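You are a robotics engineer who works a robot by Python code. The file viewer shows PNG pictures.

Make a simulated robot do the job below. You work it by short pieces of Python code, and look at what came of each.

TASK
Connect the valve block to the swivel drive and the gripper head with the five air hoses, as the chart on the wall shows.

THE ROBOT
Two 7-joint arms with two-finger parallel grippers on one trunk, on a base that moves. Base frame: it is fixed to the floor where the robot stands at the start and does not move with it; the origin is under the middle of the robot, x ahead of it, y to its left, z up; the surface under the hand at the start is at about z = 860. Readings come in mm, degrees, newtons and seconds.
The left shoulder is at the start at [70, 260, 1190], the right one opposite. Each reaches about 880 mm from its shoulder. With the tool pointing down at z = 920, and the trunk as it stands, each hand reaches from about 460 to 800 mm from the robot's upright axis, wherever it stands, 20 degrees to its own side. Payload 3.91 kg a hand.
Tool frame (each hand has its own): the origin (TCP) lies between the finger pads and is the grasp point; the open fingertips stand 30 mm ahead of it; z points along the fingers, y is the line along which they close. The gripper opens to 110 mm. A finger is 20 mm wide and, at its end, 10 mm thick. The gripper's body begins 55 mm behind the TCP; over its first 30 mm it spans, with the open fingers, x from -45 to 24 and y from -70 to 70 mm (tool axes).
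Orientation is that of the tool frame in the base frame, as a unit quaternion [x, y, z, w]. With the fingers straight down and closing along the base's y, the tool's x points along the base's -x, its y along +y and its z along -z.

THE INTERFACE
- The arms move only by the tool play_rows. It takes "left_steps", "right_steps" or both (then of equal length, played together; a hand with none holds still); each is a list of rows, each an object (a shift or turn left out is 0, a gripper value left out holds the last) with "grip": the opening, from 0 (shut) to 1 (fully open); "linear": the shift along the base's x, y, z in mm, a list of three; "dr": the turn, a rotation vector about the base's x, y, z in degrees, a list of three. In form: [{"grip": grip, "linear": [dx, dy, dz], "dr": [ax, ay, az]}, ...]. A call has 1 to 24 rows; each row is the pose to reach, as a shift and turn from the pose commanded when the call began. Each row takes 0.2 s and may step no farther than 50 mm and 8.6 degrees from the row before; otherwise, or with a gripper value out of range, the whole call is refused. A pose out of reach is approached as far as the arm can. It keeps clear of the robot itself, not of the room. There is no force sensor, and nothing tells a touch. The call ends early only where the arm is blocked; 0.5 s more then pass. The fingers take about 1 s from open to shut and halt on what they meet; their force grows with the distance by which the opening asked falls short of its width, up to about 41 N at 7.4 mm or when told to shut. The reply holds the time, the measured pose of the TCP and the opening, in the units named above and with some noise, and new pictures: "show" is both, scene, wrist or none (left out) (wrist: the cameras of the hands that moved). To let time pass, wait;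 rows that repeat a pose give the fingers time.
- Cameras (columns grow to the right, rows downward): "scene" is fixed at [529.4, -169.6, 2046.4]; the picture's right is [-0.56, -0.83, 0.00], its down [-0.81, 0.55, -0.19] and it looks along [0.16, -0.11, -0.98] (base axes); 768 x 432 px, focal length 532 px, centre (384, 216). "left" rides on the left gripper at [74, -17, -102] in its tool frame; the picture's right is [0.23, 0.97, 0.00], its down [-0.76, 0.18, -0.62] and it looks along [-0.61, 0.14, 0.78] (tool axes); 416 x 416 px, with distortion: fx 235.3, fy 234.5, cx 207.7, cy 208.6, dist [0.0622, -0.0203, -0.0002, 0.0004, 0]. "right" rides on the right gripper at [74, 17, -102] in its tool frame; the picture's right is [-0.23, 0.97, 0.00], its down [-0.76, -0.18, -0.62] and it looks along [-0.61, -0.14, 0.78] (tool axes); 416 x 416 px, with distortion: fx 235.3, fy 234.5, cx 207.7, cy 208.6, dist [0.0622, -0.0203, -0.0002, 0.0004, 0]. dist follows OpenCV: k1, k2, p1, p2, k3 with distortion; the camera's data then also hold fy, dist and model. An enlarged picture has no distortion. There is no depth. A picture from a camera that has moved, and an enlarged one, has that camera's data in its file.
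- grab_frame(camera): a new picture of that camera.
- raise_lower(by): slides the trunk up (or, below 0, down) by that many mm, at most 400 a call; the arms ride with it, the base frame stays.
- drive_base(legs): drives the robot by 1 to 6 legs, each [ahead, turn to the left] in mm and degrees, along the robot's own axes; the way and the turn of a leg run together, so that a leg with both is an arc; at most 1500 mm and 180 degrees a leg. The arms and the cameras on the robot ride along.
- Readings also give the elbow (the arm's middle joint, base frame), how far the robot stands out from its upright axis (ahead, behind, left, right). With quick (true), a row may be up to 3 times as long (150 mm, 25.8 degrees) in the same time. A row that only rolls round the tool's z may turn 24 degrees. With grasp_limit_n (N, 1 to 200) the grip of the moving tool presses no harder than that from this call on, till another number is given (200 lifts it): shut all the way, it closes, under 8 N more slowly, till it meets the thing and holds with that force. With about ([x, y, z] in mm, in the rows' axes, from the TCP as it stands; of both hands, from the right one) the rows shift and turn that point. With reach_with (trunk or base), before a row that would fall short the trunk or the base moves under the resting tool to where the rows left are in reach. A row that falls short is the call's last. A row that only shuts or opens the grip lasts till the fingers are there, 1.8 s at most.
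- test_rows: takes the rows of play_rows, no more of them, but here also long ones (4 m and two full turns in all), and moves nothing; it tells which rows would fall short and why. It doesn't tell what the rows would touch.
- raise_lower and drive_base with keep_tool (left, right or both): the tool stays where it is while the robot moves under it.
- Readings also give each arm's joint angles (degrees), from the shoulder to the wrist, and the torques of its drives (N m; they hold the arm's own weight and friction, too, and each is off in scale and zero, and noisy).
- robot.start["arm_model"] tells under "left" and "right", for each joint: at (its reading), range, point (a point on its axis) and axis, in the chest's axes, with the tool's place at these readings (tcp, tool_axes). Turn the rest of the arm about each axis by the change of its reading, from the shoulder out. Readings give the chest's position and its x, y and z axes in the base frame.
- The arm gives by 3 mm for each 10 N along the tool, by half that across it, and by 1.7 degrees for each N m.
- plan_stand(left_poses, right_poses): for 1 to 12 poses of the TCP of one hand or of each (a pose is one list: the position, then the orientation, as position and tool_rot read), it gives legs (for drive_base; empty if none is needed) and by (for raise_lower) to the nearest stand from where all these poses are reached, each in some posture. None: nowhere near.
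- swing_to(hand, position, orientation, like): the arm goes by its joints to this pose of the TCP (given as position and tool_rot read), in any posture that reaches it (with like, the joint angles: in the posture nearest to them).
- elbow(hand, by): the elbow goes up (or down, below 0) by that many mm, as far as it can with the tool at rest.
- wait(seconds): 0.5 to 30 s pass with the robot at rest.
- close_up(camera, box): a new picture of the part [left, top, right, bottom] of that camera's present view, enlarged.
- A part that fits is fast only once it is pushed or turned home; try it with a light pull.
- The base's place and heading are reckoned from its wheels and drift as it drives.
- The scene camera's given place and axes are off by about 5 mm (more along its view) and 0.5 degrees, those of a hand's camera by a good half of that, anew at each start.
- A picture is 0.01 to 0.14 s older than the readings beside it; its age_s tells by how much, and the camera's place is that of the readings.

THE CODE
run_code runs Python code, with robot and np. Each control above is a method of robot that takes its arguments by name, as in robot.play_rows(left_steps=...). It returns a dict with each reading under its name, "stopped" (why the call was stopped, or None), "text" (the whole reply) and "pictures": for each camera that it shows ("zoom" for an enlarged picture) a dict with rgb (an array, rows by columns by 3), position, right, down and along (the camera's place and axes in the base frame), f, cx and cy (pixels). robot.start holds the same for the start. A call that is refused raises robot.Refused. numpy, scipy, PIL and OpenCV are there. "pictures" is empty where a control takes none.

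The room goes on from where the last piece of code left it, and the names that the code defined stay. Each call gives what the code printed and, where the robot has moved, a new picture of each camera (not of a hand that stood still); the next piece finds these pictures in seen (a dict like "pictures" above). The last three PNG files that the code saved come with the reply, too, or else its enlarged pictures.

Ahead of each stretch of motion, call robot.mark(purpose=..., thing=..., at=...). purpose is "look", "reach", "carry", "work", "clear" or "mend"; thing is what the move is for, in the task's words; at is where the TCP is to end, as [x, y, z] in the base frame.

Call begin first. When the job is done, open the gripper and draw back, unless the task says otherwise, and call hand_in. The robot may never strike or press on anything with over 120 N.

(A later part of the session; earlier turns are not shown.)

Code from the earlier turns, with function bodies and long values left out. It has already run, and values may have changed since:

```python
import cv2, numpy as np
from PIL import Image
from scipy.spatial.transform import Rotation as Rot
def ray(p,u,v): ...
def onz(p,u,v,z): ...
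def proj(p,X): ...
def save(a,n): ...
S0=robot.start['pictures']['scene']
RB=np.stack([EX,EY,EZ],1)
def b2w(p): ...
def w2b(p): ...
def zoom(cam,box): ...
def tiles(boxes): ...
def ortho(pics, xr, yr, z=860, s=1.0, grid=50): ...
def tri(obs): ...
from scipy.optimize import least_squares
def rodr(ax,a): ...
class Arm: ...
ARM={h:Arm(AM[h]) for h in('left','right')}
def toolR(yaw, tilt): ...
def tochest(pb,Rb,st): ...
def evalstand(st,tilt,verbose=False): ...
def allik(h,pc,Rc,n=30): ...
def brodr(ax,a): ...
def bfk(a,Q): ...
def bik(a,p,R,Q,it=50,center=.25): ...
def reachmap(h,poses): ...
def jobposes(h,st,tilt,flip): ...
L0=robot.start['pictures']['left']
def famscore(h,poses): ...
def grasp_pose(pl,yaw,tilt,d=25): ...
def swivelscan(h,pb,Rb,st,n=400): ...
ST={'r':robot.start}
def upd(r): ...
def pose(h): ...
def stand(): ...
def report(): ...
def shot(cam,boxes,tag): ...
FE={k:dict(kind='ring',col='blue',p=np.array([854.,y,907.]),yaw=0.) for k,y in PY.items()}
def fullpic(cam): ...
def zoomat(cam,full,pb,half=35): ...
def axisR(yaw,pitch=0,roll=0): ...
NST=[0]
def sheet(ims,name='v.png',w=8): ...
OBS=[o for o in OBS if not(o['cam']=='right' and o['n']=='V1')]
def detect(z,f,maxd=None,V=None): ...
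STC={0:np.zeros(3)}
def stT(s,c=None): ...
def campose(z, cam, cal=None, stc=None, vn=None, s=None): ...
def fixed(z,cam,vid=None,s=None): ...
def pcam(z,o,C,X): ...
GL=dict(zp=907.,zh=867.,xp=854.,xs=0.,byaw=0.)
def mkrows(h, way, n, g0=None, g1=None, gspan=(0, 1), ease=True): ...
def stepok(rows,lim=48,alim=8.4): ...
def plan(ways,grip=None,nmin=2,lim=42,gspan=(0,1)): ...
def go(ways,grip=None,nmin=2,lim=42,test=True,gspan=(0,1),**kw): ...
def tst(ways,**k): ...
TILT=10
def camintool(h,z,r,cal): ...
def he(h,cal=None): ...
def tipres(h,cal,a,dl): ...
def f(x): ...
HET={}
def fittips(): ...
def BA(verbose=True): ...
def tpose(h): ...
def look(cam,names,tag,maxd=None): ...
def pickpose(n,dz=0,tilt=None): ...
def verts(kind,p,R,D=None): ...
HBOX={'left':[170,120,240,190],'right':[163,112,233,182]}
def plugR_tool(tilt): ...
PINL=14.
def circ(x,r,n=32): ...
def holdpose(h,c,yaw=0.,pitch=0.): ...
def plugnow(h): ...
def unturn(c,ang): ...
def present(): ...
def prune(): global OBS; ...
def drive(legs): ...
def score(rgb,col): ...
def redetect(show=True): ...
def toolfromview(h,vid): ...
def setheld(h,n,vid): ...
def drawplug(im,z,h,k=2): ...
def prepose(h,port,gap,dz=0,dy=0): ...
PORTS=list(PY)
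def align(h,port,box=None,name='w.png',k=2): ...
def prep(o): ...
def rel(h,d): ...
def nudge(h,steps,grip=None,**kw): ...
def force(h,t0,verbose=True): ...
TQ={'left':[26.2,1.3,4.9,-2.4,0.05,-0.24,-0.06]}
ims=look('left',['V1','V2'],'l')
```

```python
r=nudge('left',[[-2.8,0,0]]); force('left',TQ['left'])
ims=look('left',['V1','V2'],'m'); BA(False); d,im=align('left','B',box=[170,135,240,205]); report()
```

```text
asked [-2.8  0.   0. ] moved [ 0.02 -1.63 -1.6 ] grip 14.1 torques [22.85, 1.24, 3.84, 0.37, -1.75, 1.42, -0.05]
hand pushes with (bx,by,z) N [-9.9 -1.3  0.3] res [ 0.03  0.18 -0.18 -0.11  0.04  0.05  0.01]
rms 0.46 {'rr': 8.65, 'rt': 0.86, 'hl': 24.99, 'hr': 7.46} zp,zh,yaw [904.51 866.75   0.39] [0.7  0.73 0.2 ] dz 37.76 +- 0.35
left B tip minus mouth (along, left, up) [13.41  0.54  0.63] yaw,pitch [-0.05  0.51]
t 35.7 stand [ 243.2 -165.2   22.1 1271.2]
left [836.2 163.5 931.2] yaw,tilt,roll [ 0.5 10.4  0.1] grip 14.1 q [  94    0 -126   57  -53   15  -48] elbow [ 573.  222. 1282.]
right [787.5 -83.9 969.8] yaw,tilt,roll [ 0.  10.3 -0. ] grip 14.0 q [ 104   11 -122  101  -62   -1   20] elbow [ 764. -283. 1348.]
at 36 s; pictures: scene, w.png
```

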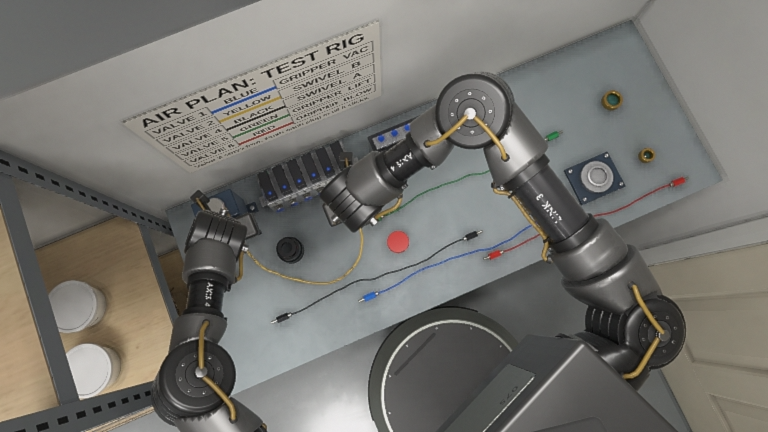

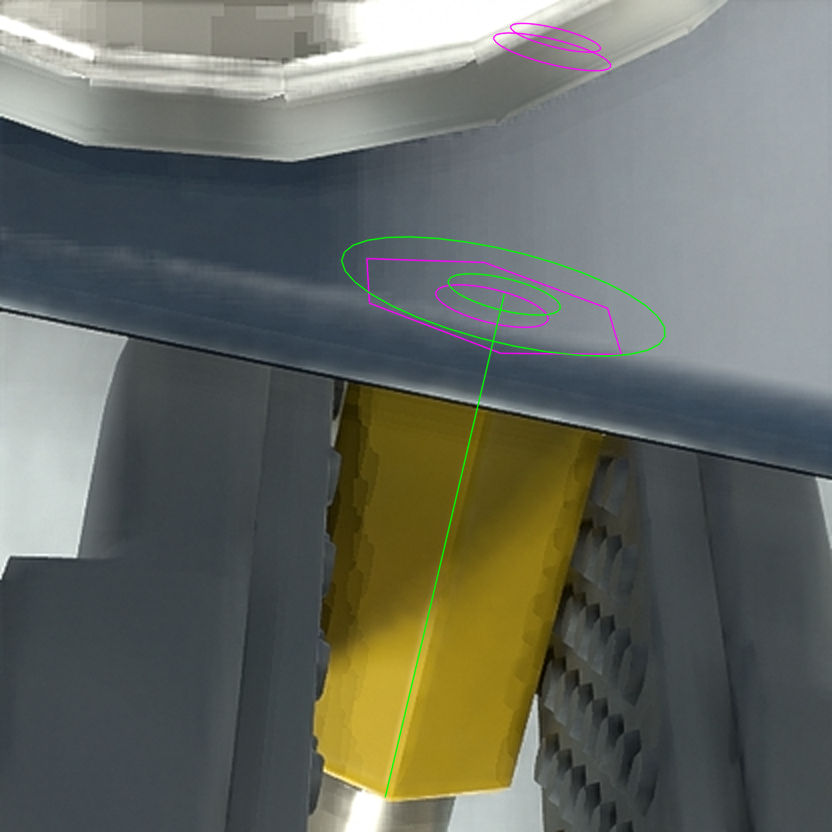

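```python
def skel(h,q,st):
    p,R,P,A=ARM[h].fk(q,True); Rz=rodr((0,0,1),np.radians(st[2])); o=np.array([st[0],st[1],st[3]])
    pts=[P[1],P[3],P[4],P[5],p-70*R[:,2]]; out=[]
    for a,b in zip(pts[:-1],pts[1:]): out+=list(a+np.linspace(0,1,9)[:,None]*(b-a))
    out+=[P[5]+35*A[5],P[5]-35*A[5],p+R@[55,0,-105]]
    return np.array(out)@Rz.T+o
def check(ways,st=None,q0=None,n=10):
    st=st or stand(); SK={}
    for h in('left','right'):
        q=np.array(ST['r'][h+'_joint angles']) if q0 is None else q0[h]; SK[h]=[]; mgs=[]
        if h in ways:
            p0,R0=tpose(h); rows=mkrows(h,ways[h],n)
            for r_ in rows:
                p=p0+w2b(r_['linear']); R=RB.T@Rot.from_rotvec(r_['dr'],degrees=True).as_matrix()@RB@R0
                Q,err,mg=bik(ARM[h],*tochest(p,R,st),q[None],it=14,center=.1); q=Q[0]; SK[h].append(skel(h,q,st)); mgs.append(round(mg[0]) if err[0]<3 else -round(err[0]))
            print(h,'margins',mgs,'q',q.round(),'elbow',SK[h][-1][8].round())
        else: SK[h]=[skel(h,q,st)]*n
    print('arm-arm axis dist',[int(np.linalg.norm(a[:,None]-b[None],axis=2).min()) for a,b in zip(SK['left'],SK['right'])])
    print('shelf dist',[int(np.hypot(np.maximum(570-a[:,0],0),np.maximum(355-a[:,1],0)).min()) for a in SK['left']],'right most',int(min(a[:,1].min() for a in SK['right'])))
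pl,Rl=tpose('left')
up=(pl+[-12,0,45],Rl)
waysL=[up,grasp_pose((745,170,1030),35,TILT),grasp_pose((615,160,1050),90,TILT)]
check({'left':waysL})
ways={'left':waysL,'right':[holdpose('right',(797,-70,945)),prepose('right','V2',22,18,-25),prepose('right','V2',7)]}
check(ways); tst(ways)
```

```text
left margins [25, 19, 15, 12, 12, 12, 13, 13, 14, 15] q [ 119.   14. -118.  117.  -69.   14.   76.] elbow [ 495.  287. 1440.]
arm-arm axis dist [207, 199, 193, 190, 188, 188, 191, 196, 201, 206]
shelf dist [121, 104, 89, 82, 82, 86, 90, 95, 98, 100] right most -379
left margins [25, 19, 15, 12, 12, 12, 13, 13, 14, 15] q [ 119.   14. -118.  117.  -69.   14.   76.] elbow [ 495.  287. 1440.]
right margins [20, 18, 18, 17, 17, 17, 17, 17, 16, 16] q [  92.   -5. -116.   65.  -68.    3.    4.] elbow [ 731. -183. 1274.]
arm-arm axis dist [198, 180, 162, 150, 138, 129, 129, 138, 152, 164]
shelf dist [121, 104, 89, 82, 82, 86, 90, 95, 98, 100] right most -379
every row is in reach
at 36 s; pictures: scene
```

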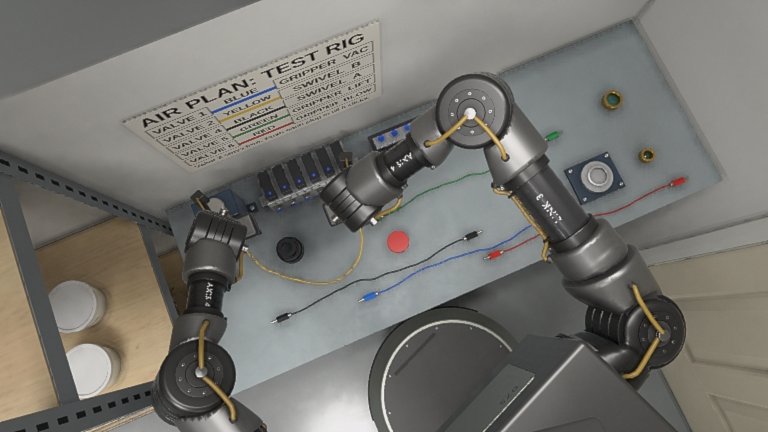

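```python
def go2(ways,delay={},grip=None,nmin=2,lim=42,gspan=(0,1),run=True):
    grip=grip or {}; R_={}
    for h,w in ways.items():
        rows=plan({h:w},{h:grip[h]} if h in grip else None,nmin if np.isscalar(nmin) else nmin[h],lim,gspan)[h+'_steps']
        R_[h]=[dict(linear=[0,0,0])]*delay.get(h,0)+rows
    n=max(len(v) for v in R_.values()); R_={h+'_steps':v+[v[-1]]*(n-len(v)) for h,v in R_.items()}
    t=robot.test_rows(**R_)['text']; print(n,'rows:',t)
    if run and t.startswith('every'):
        r=upd(robot.play_rows(**R_)); report(); return r
def release(h,back=6.,w=22):
    return nudge(h,[[back,0,0],[back,0,0]],grip=[None,w])
robot.mark(purpose='clear',thing='yellow plug in swivel port B',at=b2w((590,140,1075)).tolist())
r=release('left',6.3,24)
pl,Rl=tpose('left')
waysL=[(pl+[-10,0,40],Rl),grasp_pose((735,142,1025),35,TILT),grasp_pose((595,140,1045),90,TILT)]
ways={'left':waysL,'right':[holdpose('right',(800,-25,930)),prepose('right','V2',7)]}
check({'left':waysL})
robot.mark(purpose='carry',thing='yellow air hose to valve 2',at=b2w(ways['right'][-1][0]).tolist())
r=go2(ways,delay={'right':9},nmin={'left':2,'right':7})
ims=look('right',present(),'n')+look('left',present(),'n'); sheet(ims); prune(); BA(False)
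d,im=align('right','V2')
```

```text
asked [6.3 0.  0. ] moved [ 1.35  0.88 -1.  ] grip 24.1 torques [25.75, 0.41, 4.1, -3.03, -0.04, -0.06, -0.11]
left margins [24, 19, 14, 12, 12, 13, 13, 14, 15, 16] q [ 119.   12. -117.  122.  -68.   13.   82.] elbow [ 500.  277. 1442.]
arm-arm axis dist [209, 196, 177, 164, 162, 167, 177, 187, 197, 205]
shelf dist [126, 108, 95, 90, 90, 93, 97, 100, 103, 104] right most -379
16 rows: every row is in reach
t 40.2 stand [ 243.1 -165.2   22.1 1270.3]
left [ 593.3  134.2 1070.9] yaw,tilt,roll [90.2 10.  -0.1] grip 24.1 q [ 119   13 -116  123  -70   13   83] elbow [ 501.  282. 1439.]
right [812.8  35.6 930.5] yaw,tilt,roll [ 0.5  9.8 -0.1] grip 14.0 q [  96   -7 -124   68  -61    9    9] elbow [ 726. -175. 1300.]
rms 0.49 {'rr': 8.63, 'rt': 0.88, 'hl': 24.97, 'hr': 7.46} zp,zh,yaw [904.57 866.83   0.36] [0.69 0.72 0.19] dz 37.74 +- 0.34
right V2 tip minus mouth (along, left, up) [-8.29  1.16 -0.84] yaw,pitch [-0.02 -0.43]
at 40 s; pictures: scene, right, left, v.png, w.png
```

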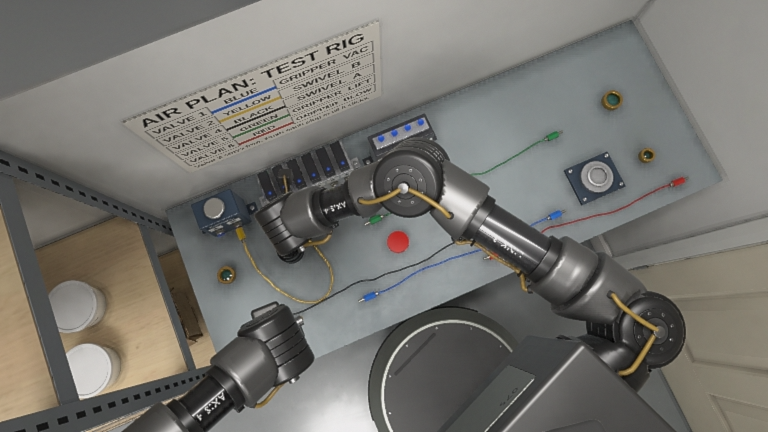

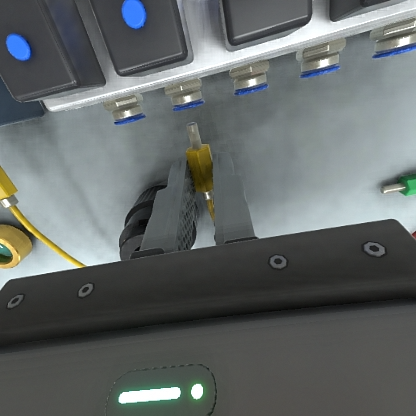

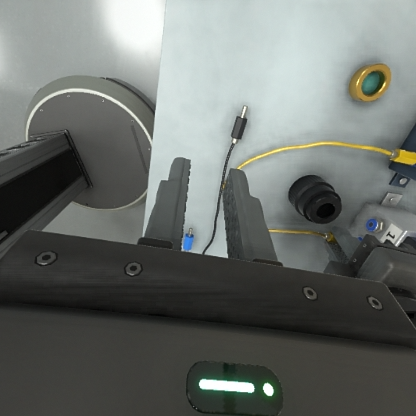

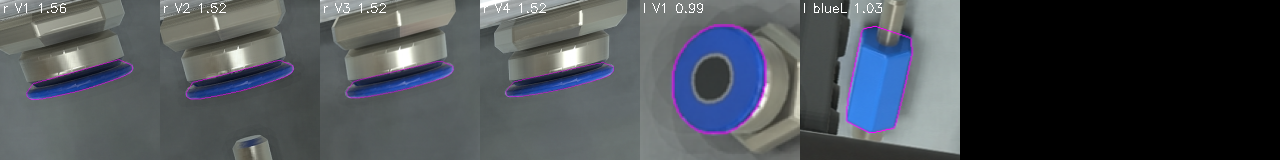

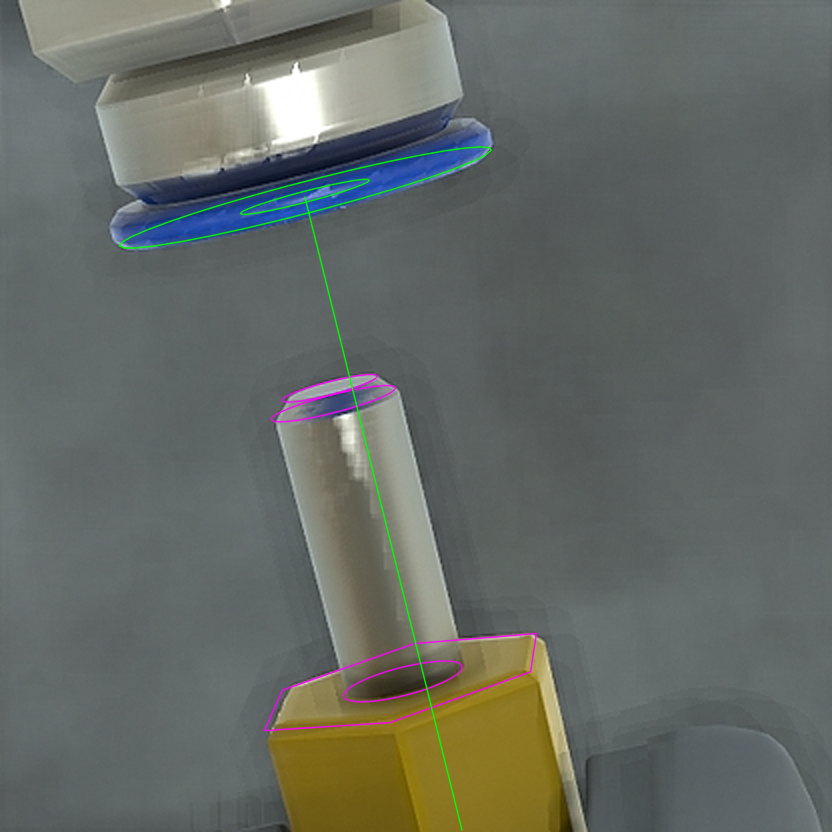

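```python
NT=[0]
def tag():
    NT[0]+=1; return 't%d'%NT[0]
def press(h,port,d,over=6.5,what=''):
    TQ[h]=ST['r'][h+'_joint torques']
    R=axisR(FE[port]['yaw']); g=-d[0]; cy,cz=-d[1],-d[2]
    xs=[g*0.45,g-1,g+2.5,g+7,g+12,g+13.8+over*.55,g+13.8+over]
    steps=[R@np.array([x,cy,cz]) for x in xs]
    robot.mark(purpose='work',thing=what+' into '+port,at=b2w(prepose(h,port,-14)[0]).tolist())
    nudge(h,steps); force(h,TQ[h])
def seat(h,port,names=None,name='w.png'):
    near=[n for n in PORTS if n!=port and not FE[n].get('gone') and abs(FE[n]['p'][1]-FE[port]['p'][1])<125]
    ims=look(h,names or near,tag()); BA(False)
    b=HBOX[h]; d,im=align(h,port,box=[b[0],b[1]+8,b[2],b[3]+8],name=name); return d
press('right','V2',d,what='yellow air hose'); d=seat('right','V2'); report()
z=zoom('left',[295,200,365,270]); save(z['rgb'],'v.png')
```

```text
asked [28.6  -0.98  0.84] moved [23.44 -0.93  1.5 ] grip 14.0 torques [25.97, 6.56, 1.03, -7.35, 0.14, -2.61, 0.07]
hand pushes with (bx,by,z) N [12.6  1.  -2.1] res [ 0.37 -0.74 -0.91 -0.53  0.03  0.11 -0.18]
rms 0.5 {'rr': 8.62, 'rt': 0.87, 'hl': 24.97, 'hr': 7.46} zp,zh,yaw [904.53 866.84   0.34] [0.68 0.72 0.19] dz 37.69 +- 0.34
right V2 tip minus mouth (along, left, up) [13.94  0.12  0.65] yaw,pitch [ 0.14 -1.07]
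t 42.1 stand [ 243.  -165.3   22.1 1268.9]
left [ 591.1  134.6 1071.5] yaw,tilt,roll [90.  10.2 -0.2] grip 24.1 q [ 119   13 -116  123  -70   13   83] elbow [ 501.  282. 1439.]
right [836.2  34.6 932. ] yaw,tilt,roll [ 0.8  9.1 -0.1] grip 14.0 q [  95   -7 -124   60  -62   12    2] elbow [ 724. -174. 1282.]
at 42 s; pictures: scene, right, w.png, v.png
```

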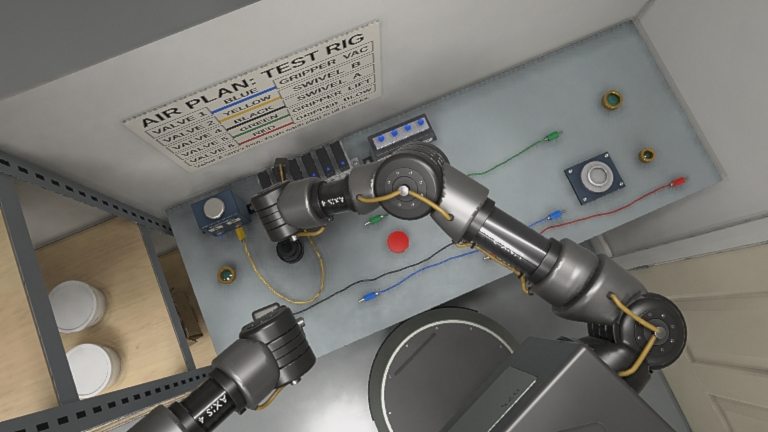

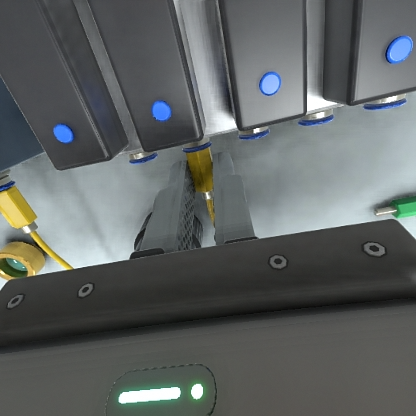

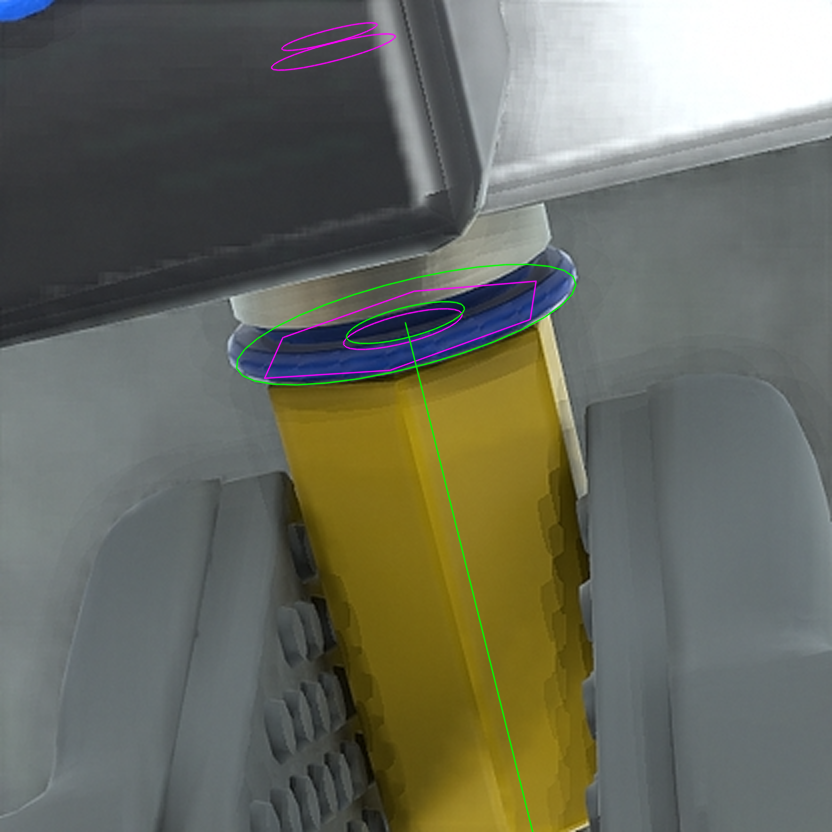

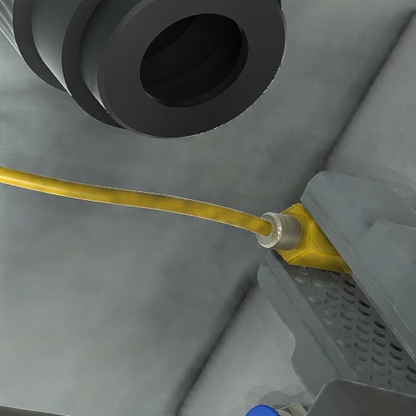

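```python
def pull(h,port,by=12.5,what=''):
    robot.mark(purpose='work',thing='light pull on the '+what+' in '+port,at=ST['r'][h+'_position'])
    nudge(h,[[-by*.55,0,0],[-by,0,0]]); return force(h,TQ[h])
F=pull('right','V2',what='yellow plug'); d=seat('right','V2')
```

```text
asked [-12.5   0.    0. ] moved [-1.02 -0.51 -0.2 ] grip 14.0 torques [19.73, 0.63, 5.12, 0.15, -0.77, 1.55, 0.29]
hand pushes with (bx,by,z) N [-7.9 -3.2  0.7] res [ 0.02 -0.28 -0.02  0.13 -0.02 -0.04  0.03]
rms 0.51 {'rr': 8.62, 'rt': 0.85, 'hl': 24.97, 'hr': 7.46} zp,zh,yaw [904.5  866.84   0.35] [0.68 0.72 0.18] dz 37.66 +- 0.34
right V2 tip minus mouth (along, left, up) [13.9   0.05  0.8 ] yaw,pitch [0.   0.29]
at 43 s; pictures: scene, left, w.png
```

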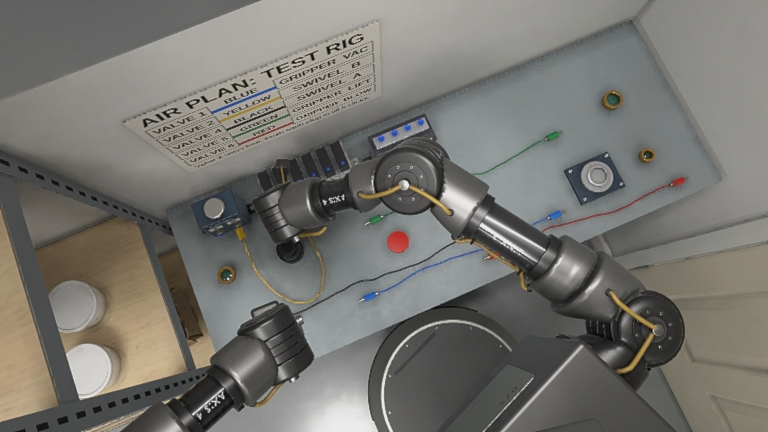

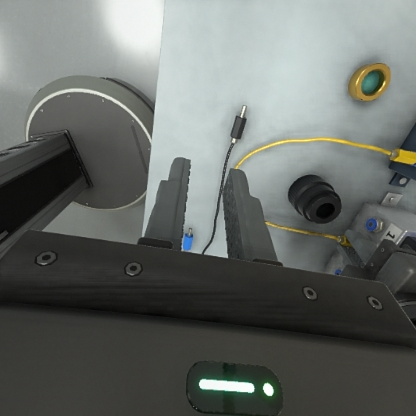

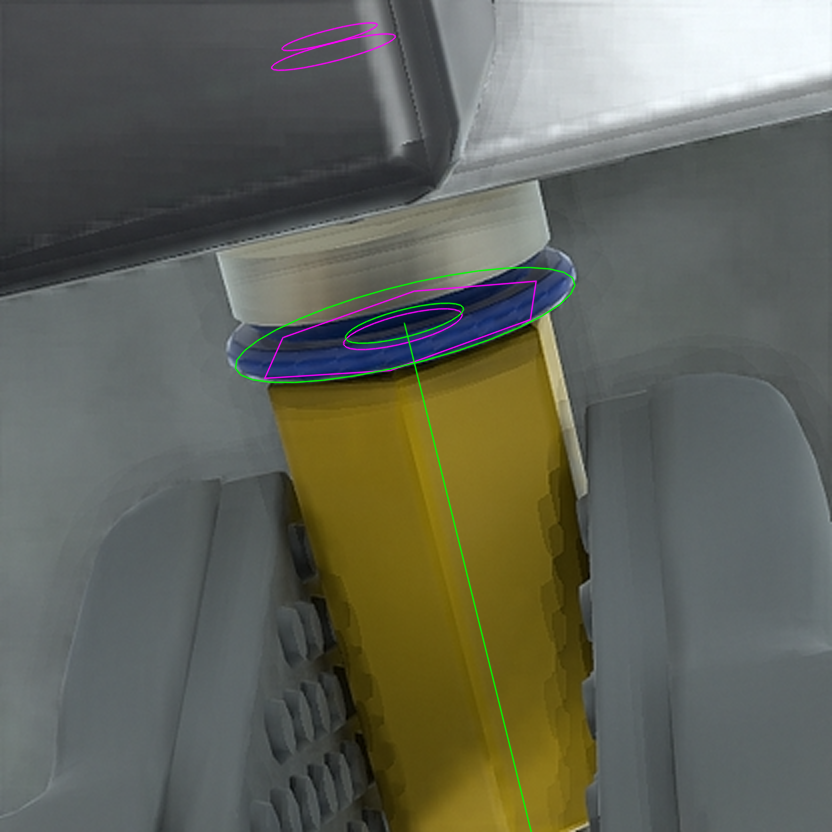

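```python
robot.mark(purpose='clear',thing='yellow plug in valve 2',at=b2w((826,35,975)).tolist())
r=release('right',5.5,24)
FE['B']['gone']=True; FE['V2']['gone']=True
pr,Rr=tpose('right')
ways={'right':[(pr+[-8,0,42],Rr),grasp_pose((740,-130,1010),-42,TILT),pickpose('blackR',50)],'left':[pickpose('blackL',50)]}
check(ways); go2(ways,delay={'left':8},run=False)
w2={'right':ways['right']+[pickpose('blackR')],'left':ways['left']+[pickpose('blackL')]}
check(w2); go2(w2,delay={'left':8},run=False)
```

```text
asked [5.5 0.  0. ] moved [ 0.2  -1.49 -1.5 ] grip 24.1 torques [22.3, 1.3, 3.55, -3.23, -0.15, -0.01, 0.2]
left margins [15, 16, 16, 16, 16, 16, 16, 16, 16, 16] q [ 101.    9. -121.  105.  -68.    0.   71.] elbow [ 543.  276. 1325.]
right margins [17, 13, 11, 11, 12, 13, 13, 8, 4, 3] q [ 101.   30. -127.  141.  -70.  -11.  128.] elbow [ 781. -408. 1317.]
arm-arm axis dist [174, 159, 149, 141, 165, 197, 232, 266, 297, 320]
shelf dist [101, 99, 96, 93, 90, 87, 86, 84, 84, 83] right most -407
16 rows: every row is in reach
left margins [15, 16, 16, 16, 16, 16, 16, 16, 16, 16] q [  94.    9. -121.  100.  -68.   -5.   68.] elbow [ 547.  276. 1277.]
right margins [17, 13, 11, 11, 12, 13, 5, 1, 3, 9] q [  92.   30. -127.  135.  -71.  -18.  124.] elbow [ 784. -408. 1264.]
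arm-arm axis dist [168, 150, 132, 140, 178, 231, 284, 316, 322, 319]
shelf dist [100, 97, 94, 90, 88, 86, 84, 83, 82, 82] right most -407
17 rows: every row is in reach
at 44 s; pictures: scene, right
```

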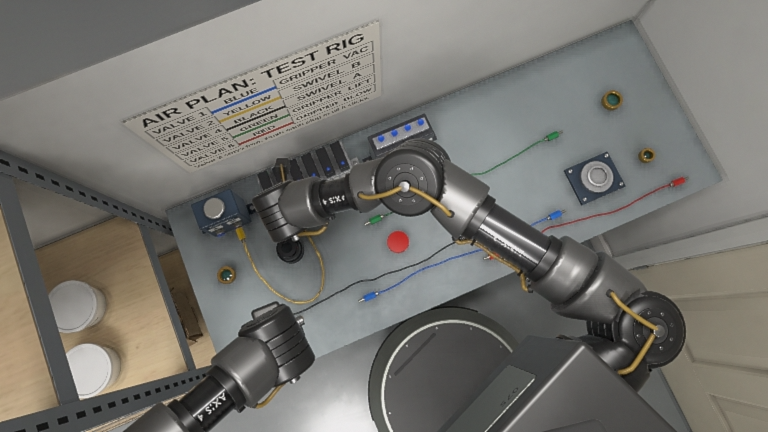

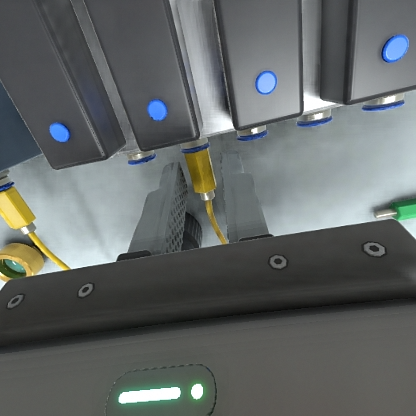

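```python
za=[o for o in OBS if o['vid']==('a','left')][0]['z']
fa=dict(za,f=235.3,fy=234.5,cx=207.7,cy=208.6,dist=L0['dist'])
def bearing(p,u,v):
    o,d=ray(p,u,v); o=w2b(o); d=w2b(d); return o[:2],d[:2]/np.linalg.norm(d[:2])
def isect(a,b):
    t=np.linalg.solve(np.stack([a[1],-b[1]],1),b[0]-a[0]); return a[0]+t[0]*a[1]
zs=zoom('scene',[0,360,128,432]); 
for v in (45,90,132):
    print(v,[isect(bearing(fa,415,v),bearing(fixed(S0,'scene'),u2,v2)).round() for u2,v2 in((40,407),(60,425))])
```

```text
45 [array([628., 421.]), array([595., 398.])]
90 [array([621., 376.]), array([591., 362.])]
132 [array([616., 344.]), array([589., 336.])]
at 44 s; pictures: 348_zoom.png
```

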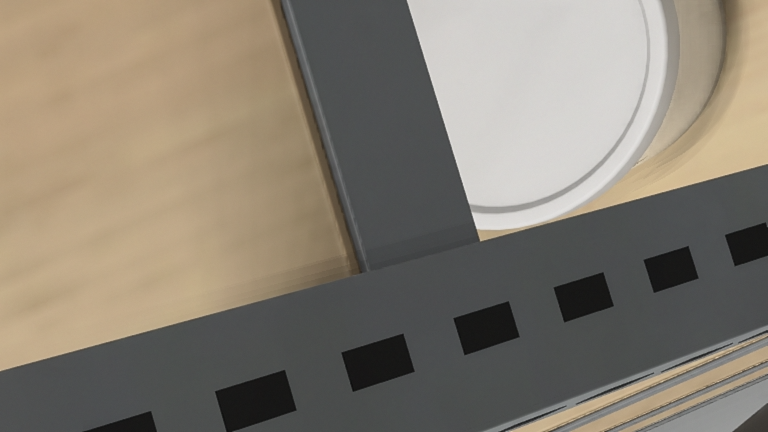

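```python
import os,glob
fs=sorted(os.listdir('.')); print([f for f in fs if 'zoom' not in f][:40])
zf=fixed(zs,'scene')
for nm,pts in (('far edge',[(0,370),(768,165)]),('near edge',[(505,431),(768,327)])):
    for u,v in pts:
        o,dv=bearing(zf,u,v); print(nm,'bx at by=345:',(o+dv*(345-o[1])/dv[1]).round(1), 'z', [w2b(onz(zf,u,v,z_)).round() for z_ in (1200,)])
```

```text
['.link', '.mark', '.new', '.shown', 'map0.png', 'now.json', 'pics', 'printed.txt', 'tips.png', 'v.png', 'w.png']
far edge bx at by=345: [611.9 345. ] z [array([ 641.,  542., 1200.])]
far edge bx at by=345: [611.7 345. ] z [array([ 612.,  348., 1200.])]
near edge bx at by=345: [572.6 345. ] z [array([ 577.,  429., 1200.])]
near edge bx at by=345: [573.8 345. ] z [array([ 575.,  360., 1200.])]
at 44 s; pictures: none, as the robot has not moved
```

```python
fs=sorted(os.listdir('pics')); print([f for f in fs if 'zoom' not in f][:30])
c=[f for f in fs if 'left' in f and f.endswith('png')]
im=Image.open('pics/'+c[1]); print(c[1],list(im.info.keys()))
a=np.array(im.convert('RGB'))[20:160,216:416]; save(cv2.resize(a,None,fx=5,fy=5,interpolation=cv2.INTER_CUBIC),'v.png')
```

```text
['000_left.json', '000_left.png', '000_right.json', '000_right.png', '000_scene.json', '000_scene.png', '001_left.json', '001_left.png', '001_right.json', '001_right.png', '001_scene.json', '001_scene.png', '028_right.json', '028_right.png', '029_right.json', '029_right.png', '030_right.json', '030_right.png', '031_right.json', '031_right.png', '032_right.json', '032_right.png', '033_right.json', '033_right.png', '034_right.json', '034_right.png', '035_right.json', '035_right.png', '036_right.json', '036_right.png']
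001_left.png []
at 44 s; pictures: v.png
```

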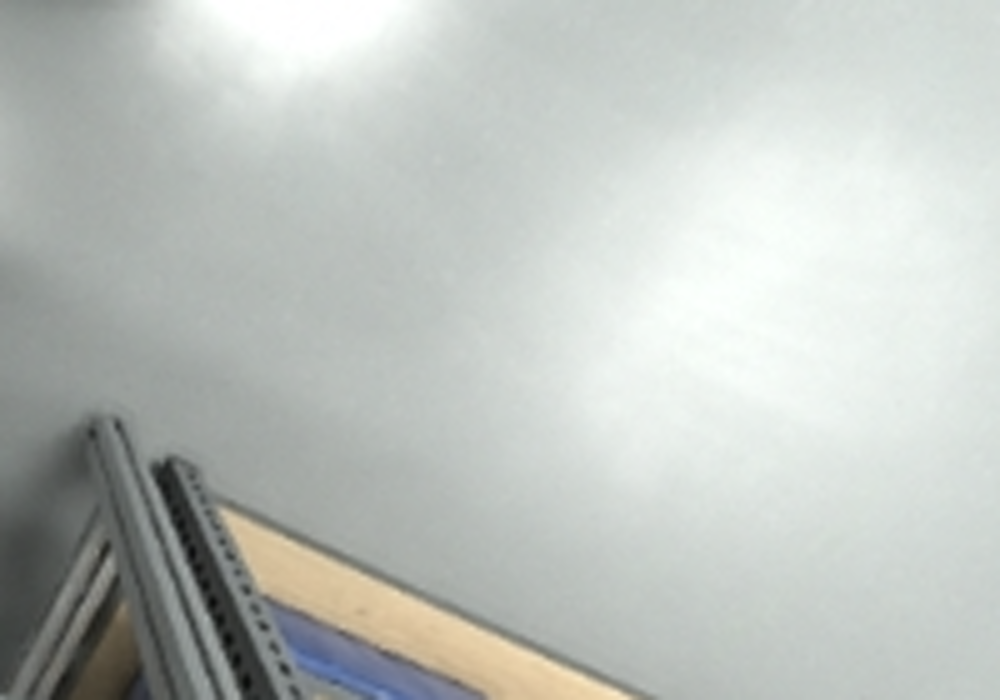

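```python
print(c[:6])
a=np.array(Image.open('pics/'+c[2]).convert('RGB'))[20:160,216:416]; save(cv2.resize(a,None,fx=5,fy=5,interpolation=cv2.INTER_CUBIC),'v.png')
```

```text
['000_left.png', '001_left.png', '040_left.png', '042_left.png', '082_left.png', '105_left.png']
at 44 s; pictures: v.png
```

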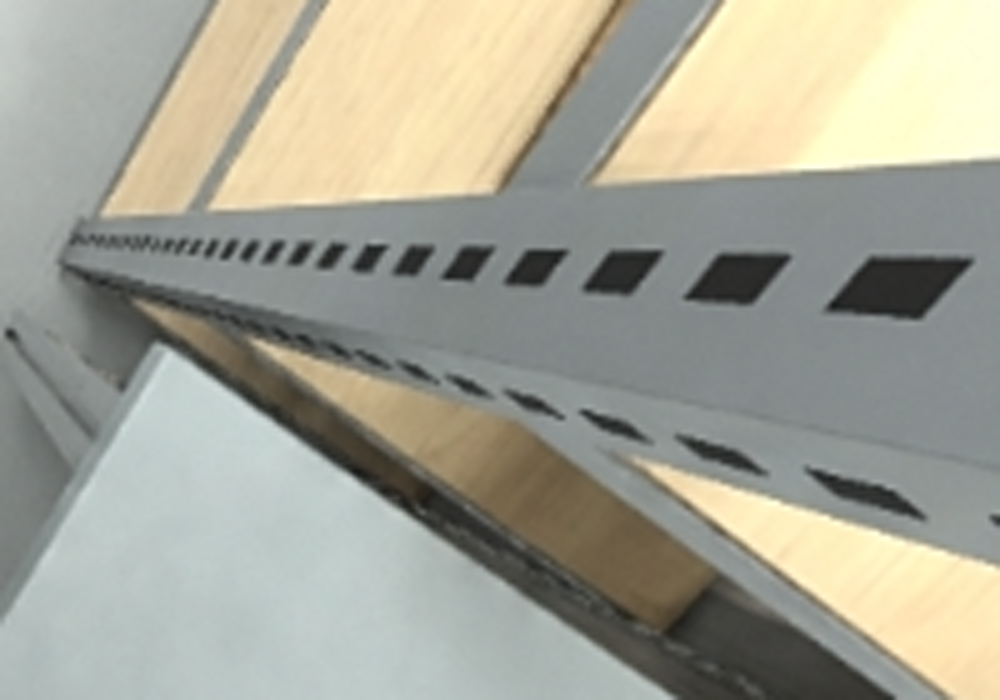

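```python
def shelfclear(q,st):
    p,R,P,A=ARM['left'].fk(q,True); Rz=rodr((0,0,1),np.radians(st[2])); o=np.array([st[0],st[1],st[3]])
    a=A[3]; e1=np.cross(a,[1,0,0]); e1/=np.linalg.norm(e1); e2=np.cross(a,e1); t=np.linspace(0,6.28,24)
    ring=58*(np.cos(t)[:,None]*e1+np.sin(t)[:,None]*e2); E=np.vstack([P[3]+ring+70*a,P[3]+ring-70*a])@Rz.T+o
    ds=lambda X:np.hypot(np.maximum(573-X[:,0],0),np.maximum(342-X[:,1],0))
    return min(ds(E).min(),ds(skel('left',q,st)).min()-52)
def simpath(h,poses,st,q,q3=None):
    out=[]
    for p,R in poses:
        pc,Rc=tochest(p,R,st)
        if q3 is None: q=bik(ARM[h],pc,Rc,q[None],it=25,center=.1)[0][0]
        else:
            def f(x):
                pp,RR=ARM[h].fk(np.insert(x,2,q3)); return np.r_[pp-pc,200*Rot.from_matrix(RR@Rc.T).as_rotvec()]
            s_=least_squares(f,np.delete(q,2)); q=np.insert(s_.x,2,q3)
        out.append(q)
    return out
PL=[tpose('left'),pickpose('blackL',30),pickpose('blackL'),grasp_pose((650,145,930),70,TILT),grasp_pose((720,150,975),30,TILT),grasp_pose((780,175,960),5,TILT),grasp_pose((818,205,905),0,TILT),grasp_pose((848,205,905),0,TILT)]
q0=np.array(ST['r']['left_joint angles']); st0=stand(); print('now',shelfclear(q0,st0))
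for nm,st in (('here',st0),('back 70',(st0[0]-65,st0[1]-26,22,st0[3])),('trunk+80',(*st0[:3],st0[3]+80))):
    for q3 in (-120,-133,-140):
        Q=simpath('left',PL,st,q0,q3); print(nm,q3,[int(shelfclear(q,st)) for q in Q],'q2',[int(q[1]) for q in Q],'q4',[int(q[3]) for q in Q],'ez',int(skel('left',Q[0],st)[8][2]))
```

```text
now 13.442961146323633
here -120 [20, 0, 0, 0, 0, 0, 1, 31] q2 [11, 9, 9, 10, 10, 10, 7, 1] q4 [122, 102, 99, 106, 97, 80, 61, 45] ez 1452
here -133 [51, 9, 7, 12, 10, 3, 4, 29] q2 [5, 4, 4, 4, 5, 6, 4, 0] q4 [122, 104, 101, 108, 98, 82, 64, 50] ez 1495
here -140 [76, 25, 23, 30, 28, 11, 9, 33] q2 [1, 0, 0, 0, 2, 3, 2, -1] q4 [123, 105, 102, 108, 99, 83, 66, 53] ez 1515
back 70 -120 [78, 62, 66, 61, 62, 72, 79, 81] q2 [11, 7, 7, 8, 7, 2, -7, -7] q4 [105, 84, 81, 89, 77, 52, 17, 16] ez 1429
back 70 -133 [99, 65, 65, 66, 70, 73, 72, 74] q2 [6, 3, 3, 4, 3, 0, -8, -8] q4 [107, 87, 84, 91, 80, 57, 18, 17] ez 1469
back 70 -140 [115, 73, 72, 76, 79, 76, 69, 70] q2 [2, 0, 0, 0, 0, 0, -9, -9] q4 [108, 88, 85, 92, 81, 59, 19, 17] ez 1487
trunk+80 -120 [0, 7, 15, 2, 0, 0, 20, 70] q2 [11, 9, 8, 9, 10, 9, 4, -4] q4 [119, 93, 89, 99, 91, 74, 50, 28] ez 1452
trunk+80 -133 [18, 7, 9, 6, 1, 0, 18, 55] q2 [5, 4, 3, 4, 5, 5, 2, -3] q4 [120, 95, 91, 100, 93, 76, 54, 36] ez 1499
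trunk+80 -140 [42, 20, 21, 21, 15, 8, 20, 52] q2 [0, 0, 0, 0, 2, 3, 0, -4] q4 [120, 96, 92, 101, 94, 77, 56, 40] ez 1521
at 44 s; pictures: none, as the robot has not moved
```

```python
for b in (45,55):
    st=(st0[0]-b*.927,st0[1]-b*.375,22,st0[3]); Q=simpath('left',PL,st,q0,-125); print(b,[int(shelfclear(q,st)) for q in Q],'q4',[int(q[3]) for q in Q])
pr,Rr=tpose('right'); off=np.array([48,19.5,0])
ph,Rh=pickpose('blackR',55)
ways={'right':[(pr+[-8,0,42],Rr),grasp_pose((765,-125,985),-42,TILT),(ph+off,Rh)]}
robot.mark(purpose='reach',thing='black air hose plugs',at=b2w(ph).tolist())
r=go2(ways,grip={'right':30},gspan=(.4,1))
if r: r=drive([[-52,0]])
```

```text
45 [64, 37, 38, 37, 40, 41, 69, 76] q4 [112, 92, 89, 96, 86, 65, 37, 17]
55 [73, 47, 49, 47, 50, 53, 73, 77] q4 [110, 89, 86, 94, 83, 61, 22, 17]
15 rows: every row is in reach
t 48.0 stand [ 243.1 -165.2   22.1 1270.7]
left [ 592.   134.6 1070.5] yaw,tilt,roll [90.1 10.1 -0.1] grip 24.1 q [ 119   13 -116  123  -70   13   83] elbow [ 501.  282. 1439.]
right [ 693.1 -280.2  948.9] yaw,tilt,roll [-89.9   9.8  -0. ] grip 30.1 q [ 103   31 -126  132  -70   -5  117] elbow [ 775. -419. 1328.]
t 49.4 stand [ 191.8 -185.4   22.  1269.6]
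left [ 540.4  113.3 1072.5] yaw,tilt,roll [90.1 10.1 -0.3] grip 24.1 q [ 119   13 -116  123  -70   13   83] elbow [ 451.  261. 1436.]
right [ 641.4 -300.   950.4] yaw,tilt,roll [-90.    9.8   0.3] grip 30.1 q [ 103   31 -126  131  -70   -5  117] elbow [ 731. -436. 1331.]
at 49 s; pictures: scene, right, left
```

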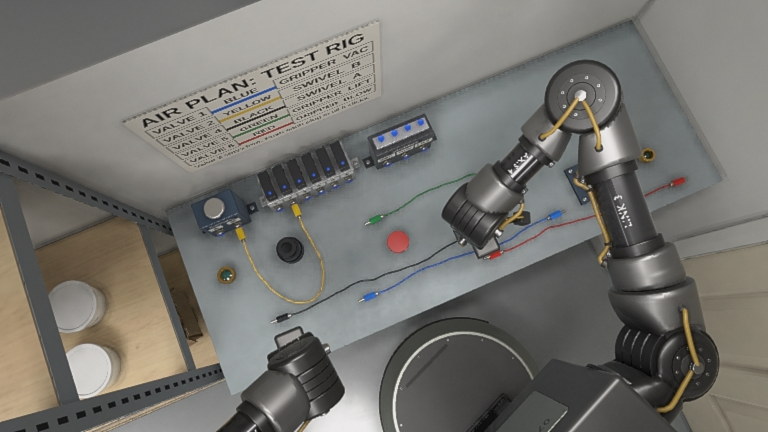

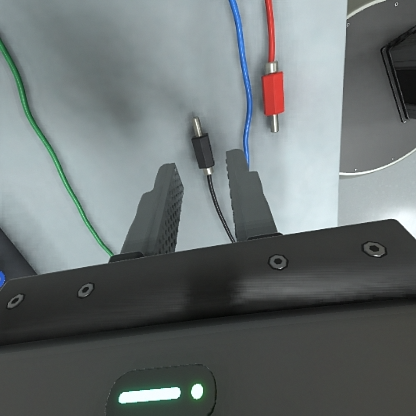

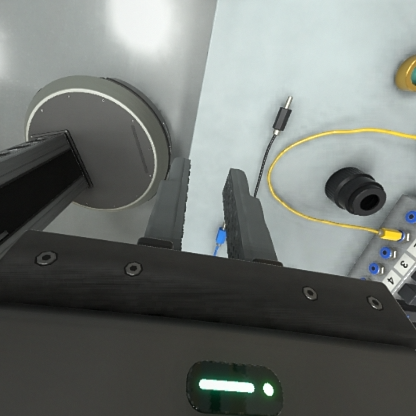

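```python
t_=tag(); ims=look('right',present(),t_)+look('left',present(),t_); sheet(ims); prune(); BA(False); print(STC[NST[0]])
def overlay(h,n,k=2,half=35):
    p,R=tpose(h); o,C=HET[h][1:]; f=FE[n]; Rp=axisR(f['yaw'])
    full=fixed(fullpic(h),h); z=zoomat(h,full,f['p']+4*Rp[:,0],half); im=cv2.resize(z['rgb'],None,fx=k,fy=k,interpolation=cv2.INTER_CUBIC)
    a=np.arange(7)*np.pi/3+np.pi/6; hx=np.stack([0*a,7.6*np.cos(a),7.6*np.sin(a)],1)
    for X in (hx+[12.5,0,0],hx-[12.5,0,0],circ(12.5,3),circ(12.5+PINL,2.3),circ(11.8+PINL,3)):
        cv2.polylines(im,[np.int32(pcam(z,o,C,(f['p']+X@Rp.T-p)@R)*k*16)],False,(255,0,255),1,cv2.LINE_AA,4)
    return im
save(np.hstack([overlay('left','blackL'),overlay('right','blackR')]),'w.png')
```

```text
rms 0.83 {'rr': 8.62, 'rt': 0.86, 'hl': 25.02, 'hr': 7.45} zp,zh,yaw [904.57 866.84   0.39] [0.68 0.71 0.18] dz 37.73 +- 0.33
poor [(('t3', 'left'), 'greenR', 17.3)]
[ 3.5   3.94 -1.  ]
at 49 s; pictures: v.png, w.png
```

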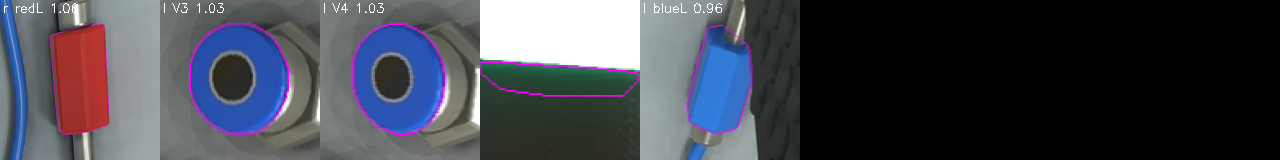

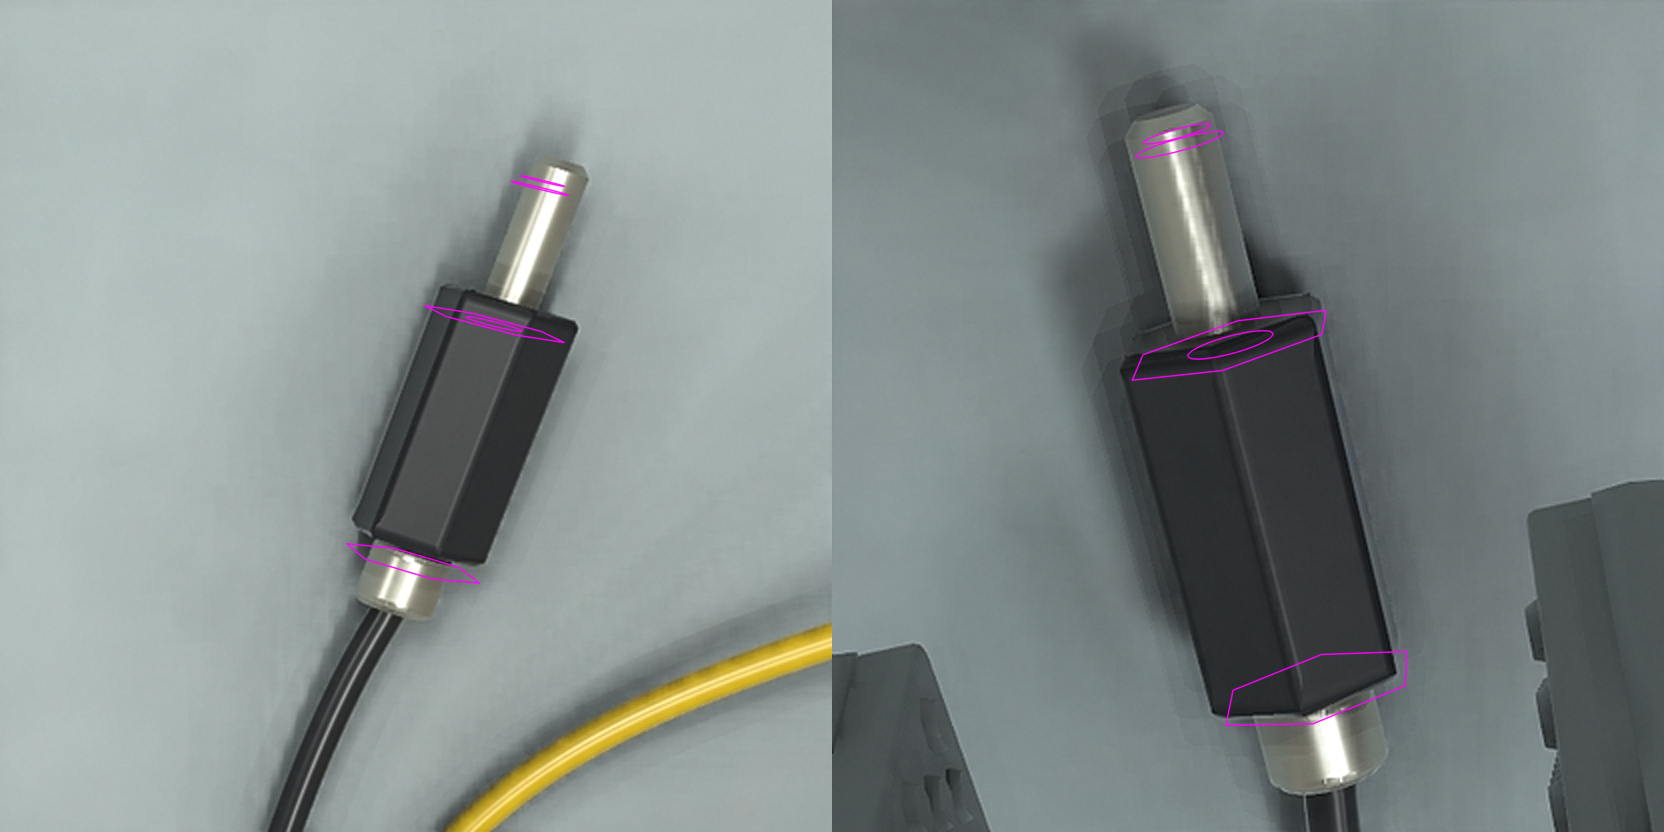

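```python
def prune():
    global OBS
    OBS=[o for o in OBS if not(o['cam']!='scene' and FE[o['n']]['col']=='black') and not('res' in o and np.std(o['res'])>6)]
prune(); BA(False); print(STC[NST[0]])
def zoomat(cam,full,pb,half=35):
    u,v=proj(full,b2w(pb))[0]; H,W=full['rgb'].shape[:2]
    if (b2w(pb)-full['position'])@full['along']<20: return None
    if not(4<u<W-4 and 4<v<H-4): return None
    if cam=='left' and v>222+u*.13: return None
    if cam=='right' and v>274-u*.15: return None
    hw,hh=(half,half) if cam!='scene' else (64,36)
    u=int(np.clip(u,hw,W-hw)); v=int(np.clip(v,hh,H-hh))
    return zoom(cam,[u-hw,v-hh,u+hw,v+hh])
OV={}
def overlay(h,n,k=2,half=35,z=None):
    p,R=tpose(h); o,C=HET[h][1:]; f=FE[n]; Rp=axisR(f['yaw'])
    if z is None:
        full=fixed(fullpic(h),h); z=zoomat(h,full,f['p']+4*Rp[:,0],half)
    OV[h]=z; im=cv2.resize(z['rgb'],None,fx=k,fy=k,interpolation=cv2.INTER_CUBIC)
    a=np.arange(7)*np.pi/3+np.pi/6; hx=np.stack([0*a,7.6*np.cos(a),7.6*np.sin(a)],1)
    for X in (hx+[12.5,0,0],hx-[12.5,0,0],circ(12.5,3),circ(12.5+PINL,2.3),circ(11.8+PINL,3)):
        cv2.polylines(im,[np.int32(pcam(z,o,C,(f['p']+X@Rp.T-p)@R)*k*16)],False,(255,0,255),1,cv2.LINE_AA,4)
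    return im
def ovpoint(h,u,v,zz,k=2):
    z=OV[h]; p,R=tpose(h); o,C=HET[h][1:]; d=R@C@np.array([(u/k-z['cx'])/z['f'],(v/k-z['cy'])/z['f'],1]); oo=p+R@o
    return oo+d*(zz-oo[2])/d[2]
def setplug(h,n,tip,ridge_rear):
    a=ovpoint(h,*tip,GL['zh']); b=ovpoint(h,*ridge_rear,GL['zh']+7.4); ax=(a-b)[:2]; L=np.linalg.norm(ax); ax/=L
    FE[n]['p']=np.r_[(a[:2]-ax*26.5+b[:2]+ax*12.2)/2,GL['zh']]; FE[n]['yaw']=np.degrees(np.arctan2(ax[1],ax[0])); print(n,FE[n]['p'],FE[n]['yaw'].round(1),'len',L.round(1))
save(np.hstack([overlay('left','blackL'),overlay('right','blackR')]),'w.png')
```

```text
rms 0.51 {'rr': 8.62, 'rt': 0.85, 'hl': 25.02, 'hr': 7.44} zp,zh,yaw [904.41 866.67   0.41] [0.68 0.72 0.18] dz 37.73 +- 0.33
[ 2.74  1.1  -0.68]
at 49 s; pictures: w.png
```

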